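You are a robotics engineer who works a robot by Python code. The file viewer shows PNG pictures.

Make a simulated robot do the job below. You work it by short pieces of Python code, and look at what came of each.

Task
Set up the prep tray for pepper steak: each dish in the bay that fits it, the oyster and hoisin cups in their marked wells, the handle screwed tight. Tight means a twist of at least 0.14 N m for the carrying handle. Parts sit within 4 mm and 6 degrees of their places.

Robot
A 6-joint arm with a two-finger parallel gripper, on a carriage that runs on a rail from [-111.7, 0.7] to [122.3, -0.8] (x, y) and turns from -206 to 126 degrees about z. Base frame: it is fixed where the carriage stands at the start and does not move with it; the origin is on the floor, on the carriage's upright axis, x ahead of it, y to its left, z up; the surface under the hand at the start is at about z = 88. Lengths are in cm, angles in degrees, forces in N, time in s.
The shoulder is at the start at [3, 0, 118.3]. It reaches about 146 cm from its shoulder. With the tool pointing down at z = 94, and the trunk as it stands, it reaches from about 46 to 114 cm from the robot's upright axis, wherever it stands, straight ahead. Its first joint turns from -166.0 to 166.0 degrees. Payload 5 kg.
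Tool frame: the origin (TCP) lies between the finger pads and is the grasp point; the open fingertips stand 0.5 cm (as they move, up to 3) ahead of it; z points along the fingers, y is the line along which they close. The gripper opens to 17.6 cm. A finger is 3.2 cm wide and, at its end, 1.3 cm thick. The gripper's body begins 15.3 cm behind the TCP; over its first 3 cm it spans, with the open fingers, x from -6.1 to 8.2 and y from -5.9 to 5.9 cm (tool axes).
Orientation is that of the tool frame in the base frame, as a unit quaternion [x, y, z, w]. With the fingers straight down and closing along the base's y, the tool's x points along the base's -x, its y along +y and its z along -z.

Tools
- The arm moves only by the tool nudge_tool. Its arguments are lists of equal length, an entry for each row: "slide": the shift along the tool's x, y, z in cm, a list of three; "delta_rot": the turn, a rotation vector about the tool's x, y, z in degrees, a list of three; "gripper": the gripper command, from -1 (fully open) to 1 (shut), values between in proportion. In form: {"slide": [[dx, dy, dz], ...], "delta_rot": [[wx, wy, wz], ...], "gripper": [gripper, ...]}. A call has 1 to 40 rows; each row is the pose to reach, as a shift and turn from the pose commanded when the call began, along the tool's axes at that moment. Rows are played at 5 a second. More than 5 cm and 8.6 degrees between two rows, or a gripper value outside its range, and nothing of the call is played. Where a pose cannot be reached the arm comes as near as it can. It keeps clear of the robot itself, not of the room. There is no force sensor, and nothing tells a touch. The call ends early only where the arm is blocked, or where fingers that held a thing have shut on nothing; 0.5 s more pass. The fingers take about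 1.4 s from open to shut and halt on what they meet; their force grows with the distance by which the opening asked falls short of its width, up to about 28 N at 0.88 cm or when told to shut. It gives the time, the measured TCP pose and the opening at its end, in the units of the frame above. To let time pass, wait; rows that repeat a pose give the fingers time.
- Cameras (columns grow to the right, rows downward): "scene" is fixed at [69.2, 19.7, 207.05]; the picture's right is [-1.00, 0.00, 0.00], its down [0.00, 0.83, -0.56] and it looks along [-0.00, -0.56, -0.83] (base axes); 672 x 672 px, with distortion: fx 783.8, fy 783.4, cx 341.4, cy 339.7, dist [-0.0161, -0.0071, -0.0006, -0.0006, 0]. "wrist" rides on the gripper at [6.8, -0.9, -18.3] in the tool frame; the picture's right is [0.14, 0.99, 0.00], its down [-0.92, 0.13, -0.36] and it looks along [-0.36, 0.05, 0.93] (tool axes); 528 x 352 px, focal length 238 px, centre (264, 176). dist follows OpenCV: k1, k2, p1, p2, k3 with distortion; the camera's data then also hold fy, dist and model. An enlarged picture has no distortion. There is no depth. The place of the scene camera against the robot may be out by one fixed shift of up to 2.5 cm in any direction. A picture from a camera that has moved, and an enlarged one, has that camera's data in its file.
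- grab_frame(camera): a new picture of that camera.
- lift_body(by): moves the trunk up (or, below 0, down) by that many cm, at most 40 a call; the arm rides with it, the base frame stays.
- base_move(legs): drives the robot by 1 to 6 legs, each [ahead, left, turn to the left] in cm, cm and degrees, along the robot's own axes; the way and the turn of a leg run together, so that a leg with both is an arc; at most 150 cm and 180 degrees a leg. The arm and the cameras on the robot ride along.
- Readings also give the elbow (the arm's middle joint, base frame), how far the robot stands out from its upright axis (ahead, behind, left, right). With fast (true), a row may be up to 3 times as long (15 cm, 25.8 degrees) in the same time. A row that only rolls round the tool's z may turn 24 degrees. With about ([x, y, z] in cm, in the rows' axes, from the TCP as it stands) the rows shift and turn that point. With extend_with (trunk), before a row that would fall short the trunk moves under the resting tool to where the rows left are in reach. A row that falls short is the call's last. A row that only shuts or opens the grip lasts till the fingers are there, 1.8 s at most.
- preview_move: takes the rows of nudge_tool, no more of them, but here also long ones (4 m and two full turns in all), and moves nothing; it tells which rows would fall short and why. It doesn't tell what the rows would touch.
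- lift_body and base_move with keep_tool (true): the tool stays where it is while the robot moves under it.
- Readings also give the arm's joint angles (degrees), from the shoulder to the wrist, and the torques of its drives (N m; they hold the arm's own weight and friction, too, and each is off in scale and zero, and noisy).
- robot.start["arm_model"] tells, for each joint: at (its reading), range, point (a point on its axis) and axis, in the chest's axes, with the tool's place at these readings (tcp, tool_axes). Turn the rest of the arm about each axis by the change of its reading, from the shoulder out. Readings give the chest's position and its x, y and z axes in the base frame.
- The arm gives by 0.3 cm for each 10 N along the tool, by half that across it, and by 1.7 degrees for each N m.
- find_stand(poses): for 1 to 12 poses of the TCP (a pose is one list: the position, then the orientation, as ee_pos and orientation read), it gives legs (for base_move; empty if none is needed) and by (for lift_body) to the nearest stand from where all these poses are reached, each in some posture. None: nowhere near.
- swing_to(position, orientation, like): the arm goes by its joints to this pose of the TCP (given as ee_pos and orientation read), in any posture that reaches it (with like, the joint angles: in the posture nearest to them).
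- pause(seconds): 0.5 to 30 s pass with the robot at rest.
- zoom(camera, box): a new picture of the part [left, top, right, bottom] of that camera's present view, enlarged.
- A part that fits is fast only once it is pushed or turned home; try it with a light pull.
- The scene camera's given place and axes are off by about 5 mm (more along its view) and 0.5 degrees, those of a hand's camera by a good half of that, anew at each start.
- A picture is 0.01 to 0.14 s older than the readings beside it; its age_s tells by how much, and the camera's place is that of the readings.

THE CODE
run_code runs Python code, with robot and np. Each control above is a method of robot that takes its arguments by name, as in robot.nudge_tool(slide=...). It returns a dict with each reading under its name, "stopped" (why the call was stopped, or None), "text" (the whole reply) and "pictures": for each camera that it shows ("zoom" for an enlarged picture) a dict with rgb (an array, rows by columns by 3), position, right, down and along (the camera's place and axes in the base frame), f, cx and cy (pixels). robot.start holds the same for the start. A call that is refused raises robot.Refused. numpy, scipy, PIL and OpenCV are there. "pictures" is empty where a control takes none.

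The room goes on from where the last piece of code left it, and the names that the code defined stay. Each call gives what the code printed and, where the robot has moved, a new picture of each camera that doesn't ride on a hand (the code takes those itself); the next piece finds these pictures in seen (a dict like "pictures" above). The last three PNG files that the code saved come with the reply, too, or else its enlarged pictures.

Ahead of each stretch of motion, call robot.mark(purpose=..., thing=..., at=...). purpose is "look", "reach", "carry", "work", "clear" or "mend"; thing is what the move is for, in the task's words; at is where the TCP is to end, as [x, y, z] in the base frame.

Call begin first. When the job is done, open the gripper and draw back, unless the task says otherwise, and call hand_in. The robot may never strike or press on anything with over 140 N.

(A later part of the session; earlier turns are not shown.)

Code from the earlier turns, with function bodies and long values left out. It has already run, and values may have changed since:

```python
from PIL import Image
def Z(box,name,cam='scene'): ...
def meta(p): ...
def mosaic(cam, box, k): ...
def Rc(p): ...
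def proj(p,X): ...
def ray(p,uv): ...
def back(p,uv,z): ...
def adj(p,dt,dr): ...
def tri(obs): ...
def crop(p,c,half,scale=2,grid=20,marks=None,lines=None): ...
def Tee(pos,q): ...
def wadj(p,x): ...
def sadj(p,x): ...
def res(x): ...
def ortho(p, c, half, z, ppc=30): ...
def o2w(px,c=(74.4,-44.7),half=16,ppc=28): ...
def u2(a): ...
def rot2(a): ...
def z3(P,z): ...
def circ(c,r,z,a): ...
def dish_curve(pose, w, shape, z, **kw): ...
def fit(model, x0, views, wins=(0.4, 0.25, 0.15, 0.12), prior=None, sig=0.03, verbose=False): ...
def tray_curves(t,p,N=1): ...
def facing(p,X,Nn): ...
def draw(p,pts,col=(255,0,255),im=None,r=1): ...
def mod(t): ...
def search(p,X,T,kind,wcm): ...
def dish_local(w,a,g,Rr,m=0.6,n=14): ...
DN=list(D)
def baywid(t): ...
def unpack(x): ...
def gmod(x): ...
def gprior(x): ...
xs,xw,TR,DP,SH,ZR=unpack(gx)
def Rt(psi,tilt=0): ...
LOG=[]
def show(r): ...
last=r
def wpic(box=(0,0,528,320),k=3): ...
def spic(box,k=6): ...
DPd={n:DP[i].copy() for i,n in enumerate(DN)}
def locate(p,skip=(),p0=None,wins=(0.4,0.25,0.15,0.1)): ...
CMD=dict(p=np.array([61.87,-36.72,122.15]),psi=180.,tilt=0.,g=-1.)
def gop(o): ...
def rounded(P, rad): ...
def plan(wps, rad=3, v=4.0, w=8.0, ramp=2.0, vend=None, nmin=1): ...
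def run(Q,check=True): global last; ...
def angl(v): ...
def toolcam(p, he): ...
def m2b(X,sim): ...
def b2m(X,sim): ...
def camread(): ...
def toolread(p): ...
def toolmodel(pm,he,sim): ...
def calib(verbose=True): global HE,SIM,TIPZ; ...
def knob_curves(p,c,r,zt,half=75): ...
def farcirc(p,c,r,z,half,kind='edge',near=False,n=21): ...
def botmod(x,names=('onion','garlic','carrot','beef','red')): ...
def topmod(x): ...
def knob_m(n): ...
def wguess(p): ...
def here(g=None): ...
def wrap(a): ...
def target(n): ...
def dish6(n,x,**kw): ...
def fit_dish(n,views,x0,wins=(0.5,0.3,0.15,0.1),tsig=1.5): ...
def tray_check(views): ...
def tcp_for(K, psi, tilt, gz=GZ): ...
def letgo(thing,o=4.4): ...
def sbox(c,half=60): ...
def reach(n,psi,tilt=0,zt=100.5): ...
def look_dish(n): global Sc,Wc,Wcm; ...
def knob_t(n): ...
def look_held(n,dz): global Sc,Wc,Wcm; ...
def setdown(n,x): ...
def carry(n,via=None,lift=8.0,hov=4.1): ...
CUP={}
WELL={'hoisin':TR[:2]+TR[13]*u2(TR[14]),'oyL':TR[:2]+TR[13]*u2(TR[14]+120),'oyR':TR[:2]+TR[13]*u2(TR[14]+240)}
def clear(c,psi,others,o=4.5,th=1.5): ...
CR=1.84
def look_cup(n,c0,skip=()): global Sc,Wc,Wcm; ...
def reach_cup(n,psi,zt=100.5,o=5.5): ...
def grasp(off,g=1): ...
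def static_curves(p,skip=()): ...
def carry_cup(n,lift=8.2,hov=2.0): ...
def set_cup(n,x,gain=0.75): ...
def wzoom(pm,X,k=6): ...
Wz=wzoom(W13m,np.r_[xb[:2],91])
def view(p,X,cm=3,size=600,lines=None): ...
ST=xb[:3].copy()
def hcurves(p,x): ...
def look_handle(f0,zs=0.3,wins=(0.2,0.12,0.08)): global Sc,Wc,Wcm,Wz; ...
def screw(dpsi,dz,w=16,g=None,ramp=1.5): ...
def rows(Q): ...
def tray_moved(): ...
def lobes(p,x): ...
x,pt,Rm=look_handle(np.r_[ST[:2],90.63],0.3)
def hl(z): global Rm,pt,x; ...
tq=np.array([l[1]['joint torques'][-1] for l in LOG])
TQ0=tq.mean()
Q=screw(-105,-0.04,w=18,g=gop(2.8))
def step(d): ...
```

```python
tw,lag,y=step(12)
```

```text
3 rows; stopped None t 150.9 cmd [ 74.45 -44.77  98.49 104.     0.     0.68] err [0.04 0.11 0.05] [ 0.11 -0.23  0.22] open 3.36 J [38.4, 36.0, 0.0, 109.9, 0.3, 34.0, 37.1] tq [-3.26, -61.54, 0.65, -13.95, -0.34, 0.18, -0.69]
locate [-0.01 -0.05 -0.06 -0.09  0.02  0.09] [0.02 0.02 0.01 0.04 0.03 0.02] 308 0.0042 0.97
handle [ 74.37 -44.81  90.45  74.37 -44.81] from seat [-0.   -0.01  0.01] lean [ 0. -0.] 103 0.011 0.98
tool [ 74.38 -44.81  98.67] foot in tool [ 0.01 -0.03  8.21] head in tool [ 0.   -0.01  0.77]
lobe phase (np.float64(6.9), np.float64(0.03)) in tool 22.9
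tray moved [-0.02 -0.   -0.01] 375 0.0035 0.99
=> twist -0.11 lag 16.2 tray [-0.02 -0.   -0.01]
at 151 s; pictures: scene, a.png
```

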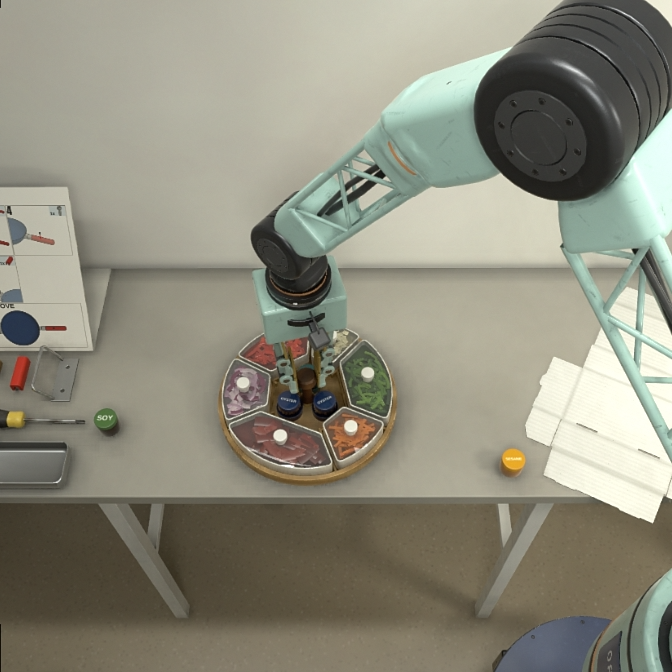

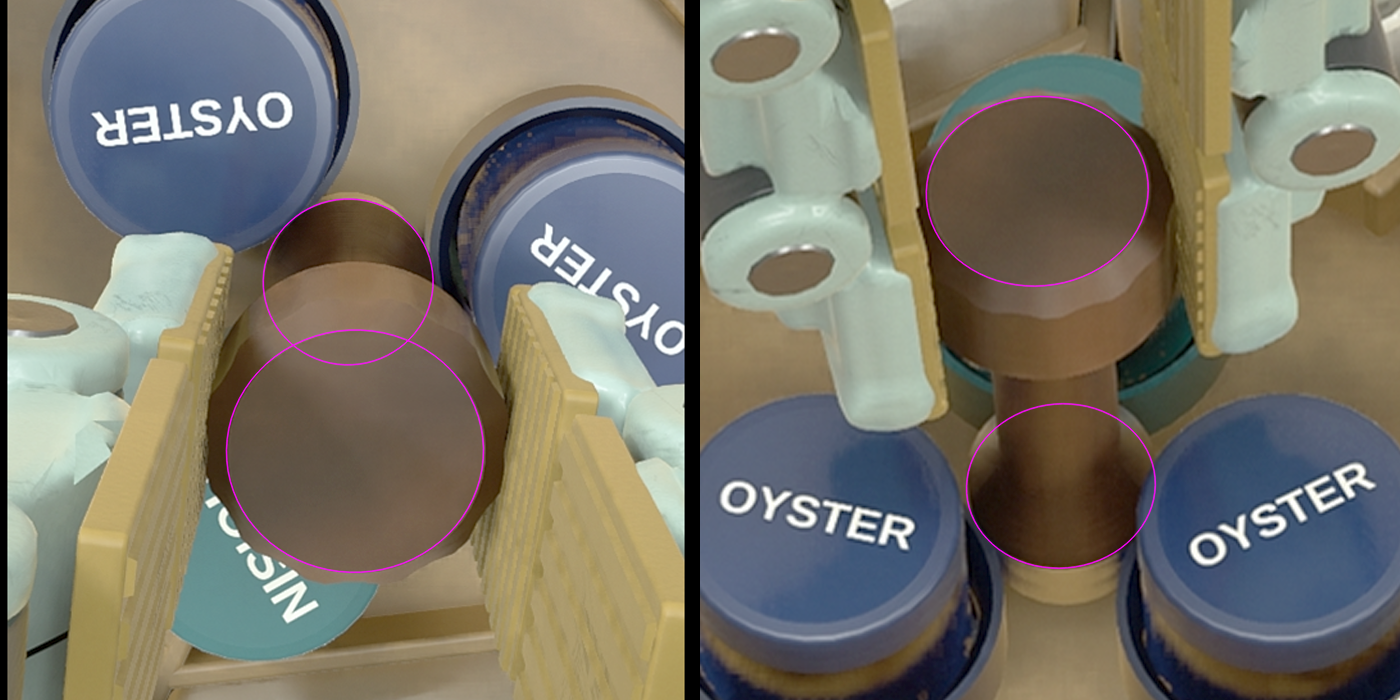

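```python
Q=screw(-10,0,w=4,g=1.0,ramp=1); Q[:,5]=1.0
run(np.vstack([here(1.0),Q]),False)
print('twist',round(last['joint torques'][-1]-TQ0,2))
hl(90.45); tray_moved()
r=robot.zoom(camera='scene',box=[250,330,362,442]); print({a:b for a,b in r.items() if a!='pictures'})
```

```text
5 rows; stopped None t 152.5 cmd [ 74.46 -44.77  98.49  94.     0.     1.  ] err [0.02 0.14 0.05] [-0.16 -0.01  0.46] open 3.3 J [38.2, 36.0, 0.0, 110.0, -0.1, 33.9, 47.3] tq [-3.72, -61.43, 0.84, -14.11, 0.49, 0.63, -0.14]
twist 0.44
locate [-0.01 -0.11 -0.11 -0.03 -0.01  0.14] [0.02 0.02 0.01 0.03 0.04 0.02] 312 0.0045 0.97
handle [ 74.35 -44.81  90.44  74.37 -44.81] from seat [-0.02 -0.01 -0.  ] lean [ 0.02 -0.01] 102 0.0122 0.97
tool [ 74.38 -44.79  98.66] foot in tool [ 0.01 -0.03  8.22] head in tool [-0.02 -0.01  0.78]
lobe phase (np.float64(7.3), np.float64(0.032)) in tool 3.3
tray moved [-0.02 -0.   -0.02] 368 0.0036 0.99
{'stopped': None, 'text': '5.99 times; it has an f, cx and cy of its own', '5.99 times; it has an f, cx and cy of its own': ''}
at 152 s; pictures: scene, a.png
```

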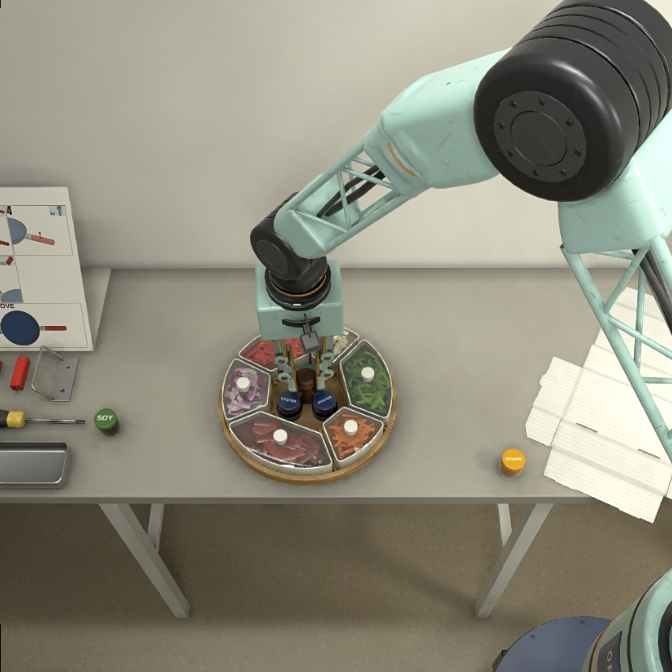

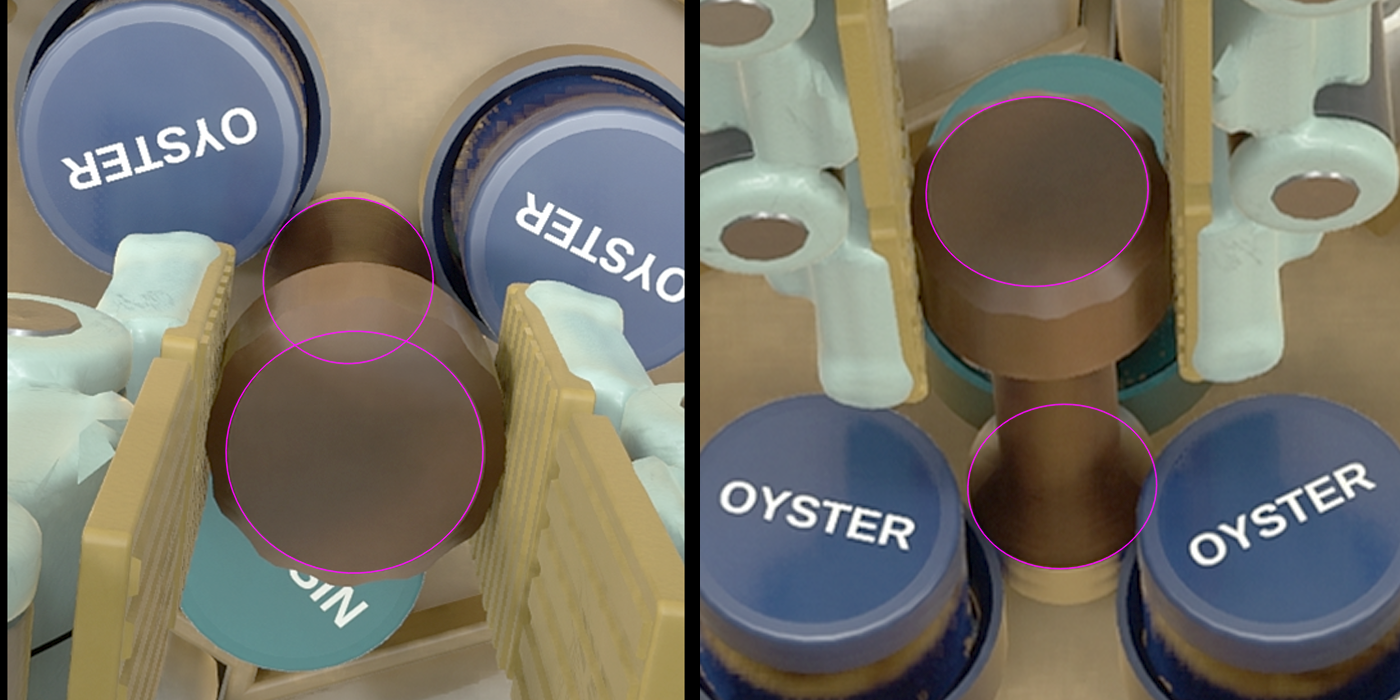

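```python
h=here(); h[2]+=0.22
run(plan([h],v=0.15,ramp=1),False); print('twist',round(last['joint torques'][-1]-TQ0,2))
hl(90.47); tray_moved()
```

```text
3 rows; stopped None t 153.1 cmd [ 74.46 -44.77  98.71  94.     0.     1.  ] err [ 0.03  0.14 -0.17] [0.   0.   0.46] open 3.3 J [38.3, 36.0, 0.0, 110.0, -0.1, 33.9, 47.3] tq [-2.97, -66.4, 1.83, -17.15, 0.36, 0.17, -0.21]
twist 0.37
locate [-0.01 -0.1  -0.12 -0.09 -0.02  0.04] [0.02 0.02 0.01 0.03 0.04 0.02] 312 0.004 0.97
handle [ 74.35 -44.81  90.44  74.37 -44.82] from seat [-0.01 -0.02 -0.01] lean [ 0.01 -0.01] 104 0.0109 0.97
tool [ 74.38 -44.79  98.66] foot in tool [ 0.   -0.03  8.22] head in tool [-0.03 -0.02  0.78]
lobe phase (np.float64(7.4), np.float64(0.032)) in tool 3.4
tray moved [-0.02 -0.   -0.02] 368 0.0035 0.99
at 153 s; pictures: scene, a.png
```

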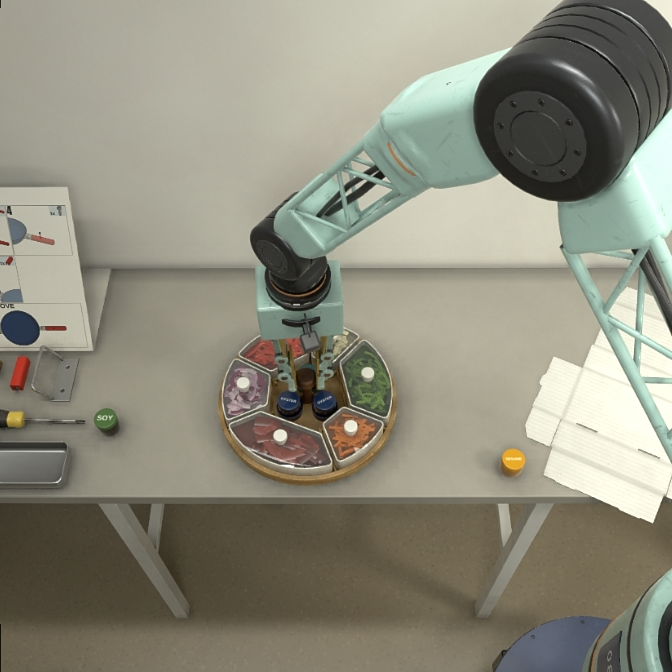

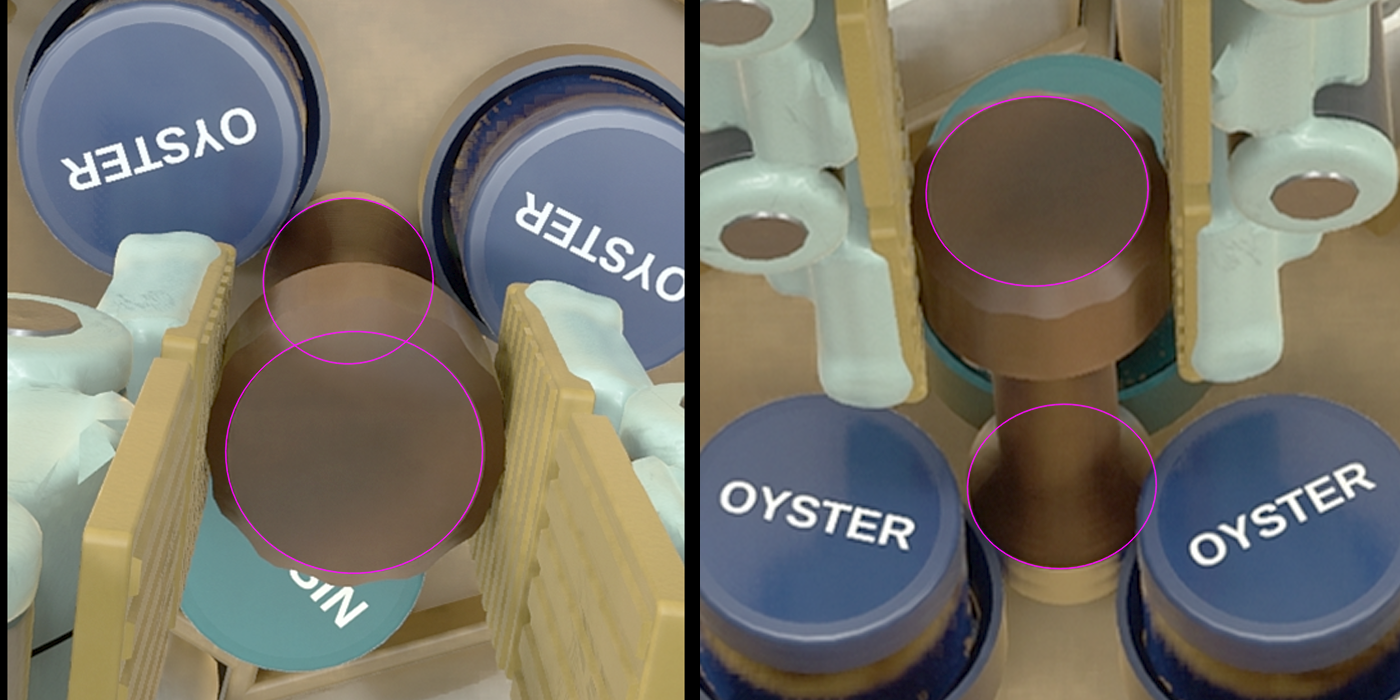

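```python
robot.mark(purpose='clear',thing='carrying handle',at=[74.5,-44.8,122.0])
h=here(gop(5.5)); CMD['g']=h[5]
Q=plan([(h[0],h[1],122,h[3],0,-1)],v=4)
run(np.vstack([h,Q]),False)
SF=sadj(spic((80,255,560,500),5),xs); WF=wpic((120,60,420,310),4); WFm=locate(WF,(),wguess(WF))
print('tray',tray_moved().round(2))
for n in DN:
    y=fit_dish(n,[SF,WFm],np.r_[DPd[n],92.82,0,0],wins=(0.3,0.15,0.1)); print('   off place',(y[:4]-np.r_[target(n),92.82]).round(2))
for n in WELL:
    y,inf=fit(lambda y:[farcirc(p,y,CR,y[2],85) for p in (SF,WFm)],np.r_[WELL[n],92.77],None,wins=(0.2,0.1),prior=lambda y:[(y[2]-92.77)/0.3]); print(n,(y-np.r_[WELL[n],92.77]).round(2),inf['inl'])
for n in ('soy','ses'):
    y,inf=fit(lambda y:[farcirc(SF,y,CR,91.57,80)],CUP[n][:2],None,wins=(0.3,0.1)); print(n,(y-CUP[n][:2]).round(2),inf['inl'])
y,inf=fit(lambda x:hcurves(SF,x)+hcurves(WFm,x)[1:],np.r_[ST,ST[:2]],None,wins=(0.15,0.08),prior=lambda x:np.r_[(x[2]-ST[2])/0.3,(x[3:5]-x[:2])/0.15]); print('handle',(y-np.r_[ST,ST[:2]]).round(2),lobes(WFm,y),lobes(SF,y))
Image.fromarray(SF['rgb'][200:1200,620:1700]).save('a.png'); Image.fromarray(WF['rgb']).save('b.png')
```

```text
9 rows; stopped None t 155.8 cmd [ 74.46 -44.77 122.    94.     0.    -1.  ] err [ 0.24 -0.02  0.07] [ 0.08  0.08 -0.03] open 17.54 J [38.3, 23.3, 0.0, 98.4, 0.1, 58.4, 47.6] tq [-2.49, -54.38, 1.4, -20.72, -0.14, 0.23, -0.37]
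locate [-0.02 -0.03 -0.07 -0.07 -0.06  0.03] [0.05 0.05 0.01 0.06 0.06 0.02] 412 0.0076 0.96
tray moved [-0.02 -0.   -0.02] 453 0.0038 0.99
tray [-0.02 -0.   -0.02]
beef pose [  78.29  -35.6  -292.68   92.83   -0.06    0.08] sd [0.01 0.01 0.07 0.02 0.19 0.17] 110 0.0027 1.0
   off place [ 0.05 -0.03  0.15  0.01]
onion pose [  84.31  -45.2  -362.38   92.84   -0.04    0.12] sd [0.01 0.01 0.08 0.02 0.15 0.24] 140 0.0085 1.0
   off place [-0.05 -0.01 -0.06  0.02]
garlic pose [  70.63  -54.19 -111.95   92.8    -0.02    0.06] sd [0.   0.01 0.13 0.02 0.14 0.25] 140 0.0073 1.0
   off place [-0.02 -0.12 -0.14 -0.02]
red pose [  79.23  -53.48 -420.53   92.8     0.02   -0.07] sd [0.01 0.01 0.13 0.02 0.13 0.2 ] 140 0.0061 1.0
   off place [-0.01  0.04  0.28 -0.02]
carrot pose [  67.57  -37.54 -227.31   92.8    -0.03   -0.08] sd [0.   0.01 0.11 0.02 0.22 0.25] 110 0.007 0.98
   off place [-0.01 -0.11  0.03 -0.02]
green pose [  64.51  -46.99 -167.88   92.78   -0.     -0.04] sd [0.   0.01 0.06 0.02 0.12 0.27] 140 0.007 1.0
   off place [-0.08 -0.1  -0.04 -0.04]
hoisin [-0.03 -0.05 -0.09] 0.95
oyL [ 0.03 -0.02 -0.13] 0.98
oyR [0.02 0.14 0.12] 0.9
soy [0. 0.] 1.0
ses [ 0. -0.] 1.0
handle [-0.03  0.05  0.11 -0.    0.01] (np.float64(6.7), np.float64(0.029)) (np.float64(5.8), np.float64(0.029))
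at 156 s; pictures: scene, a.png, b.png
```

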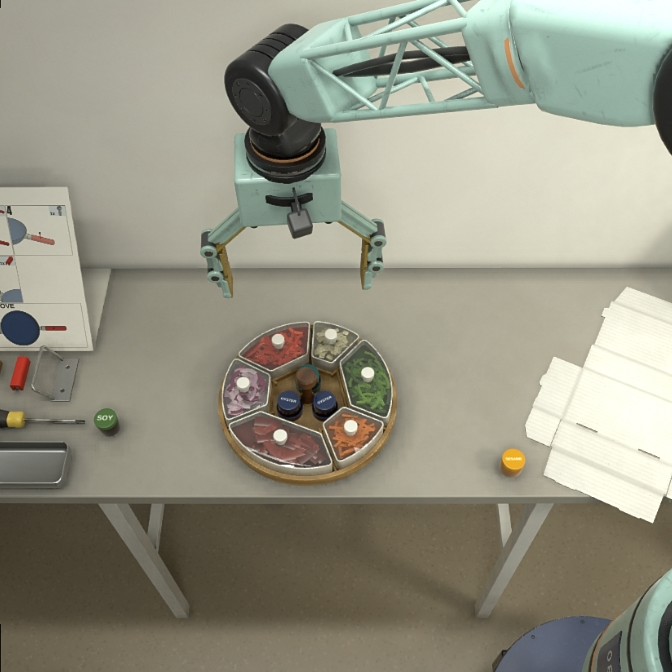

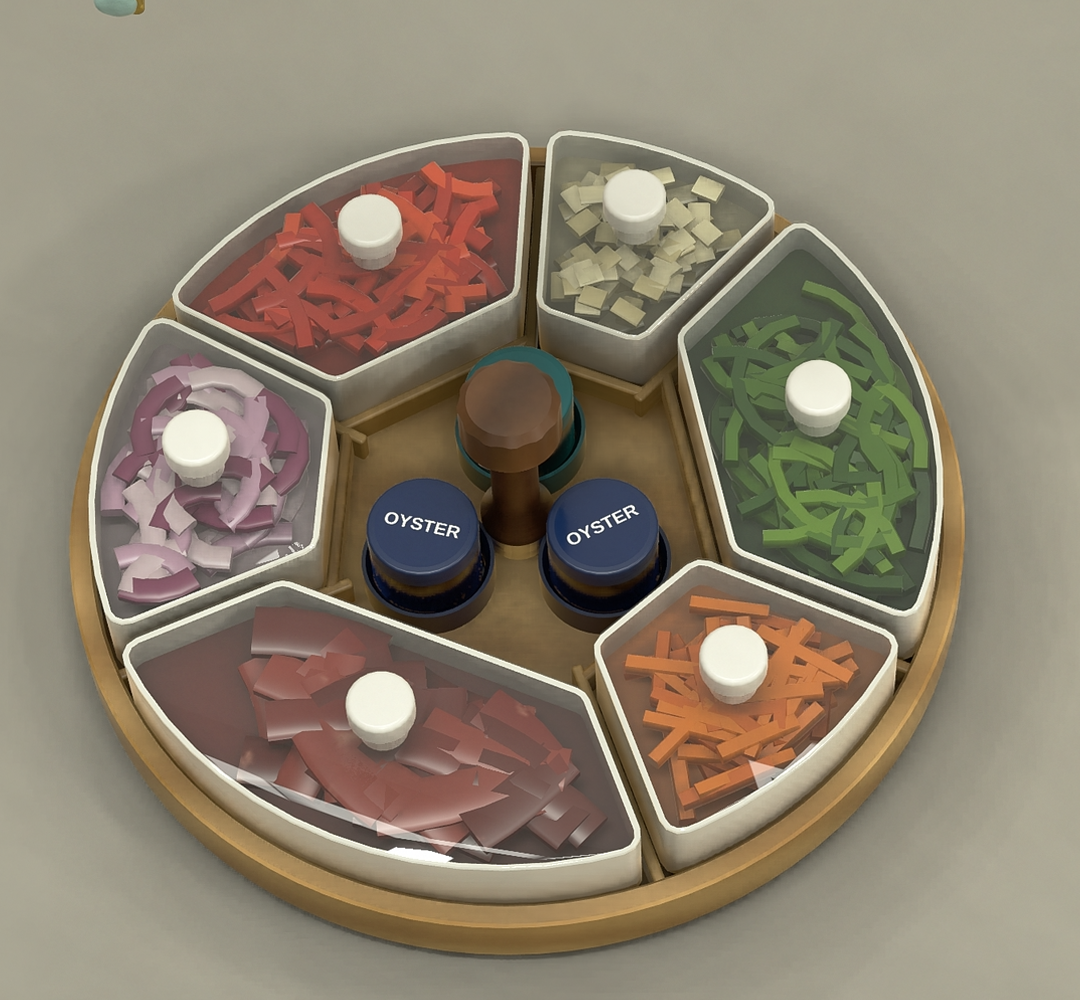

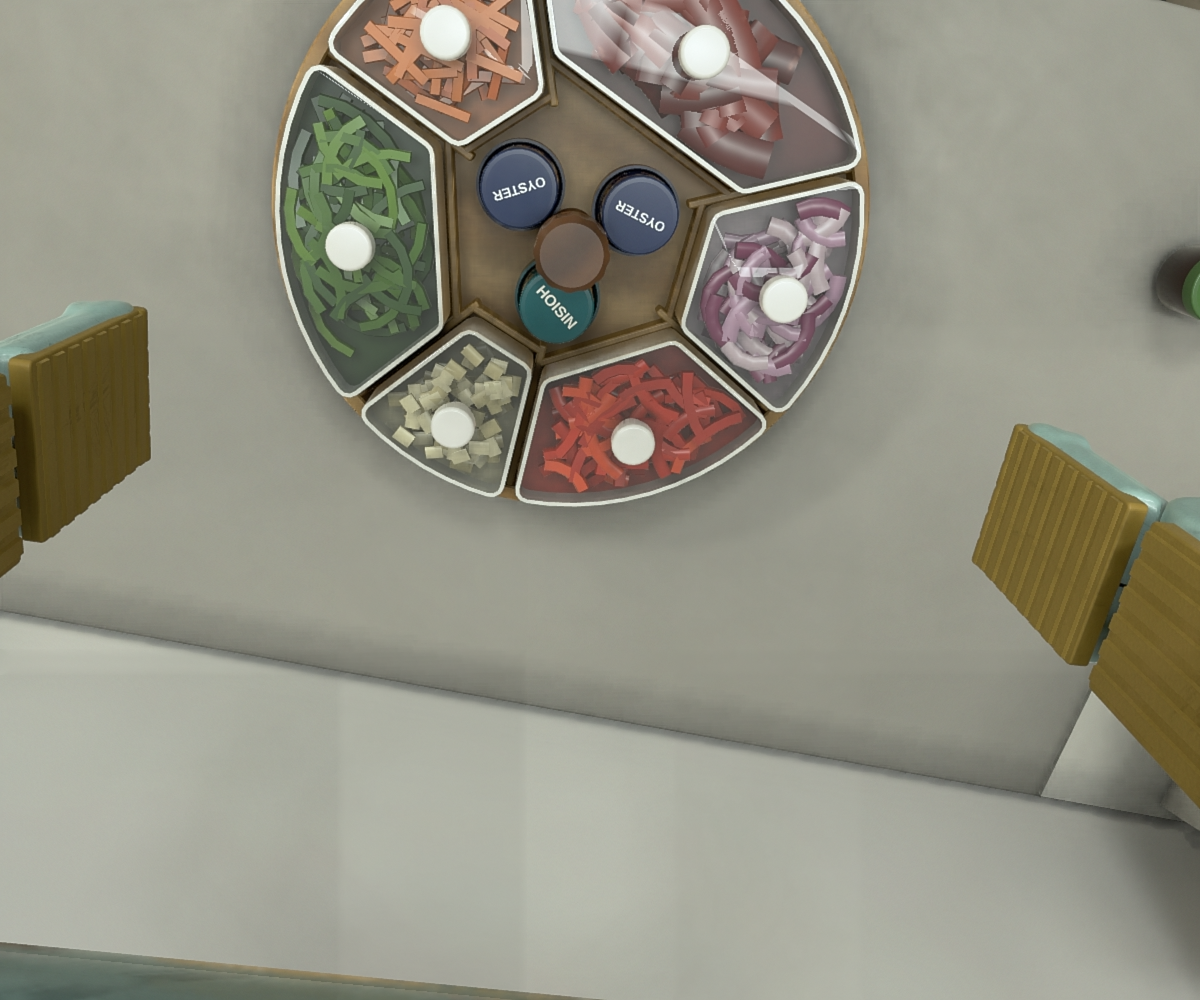

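Request:
hand_in()

```text
Handed in.
```

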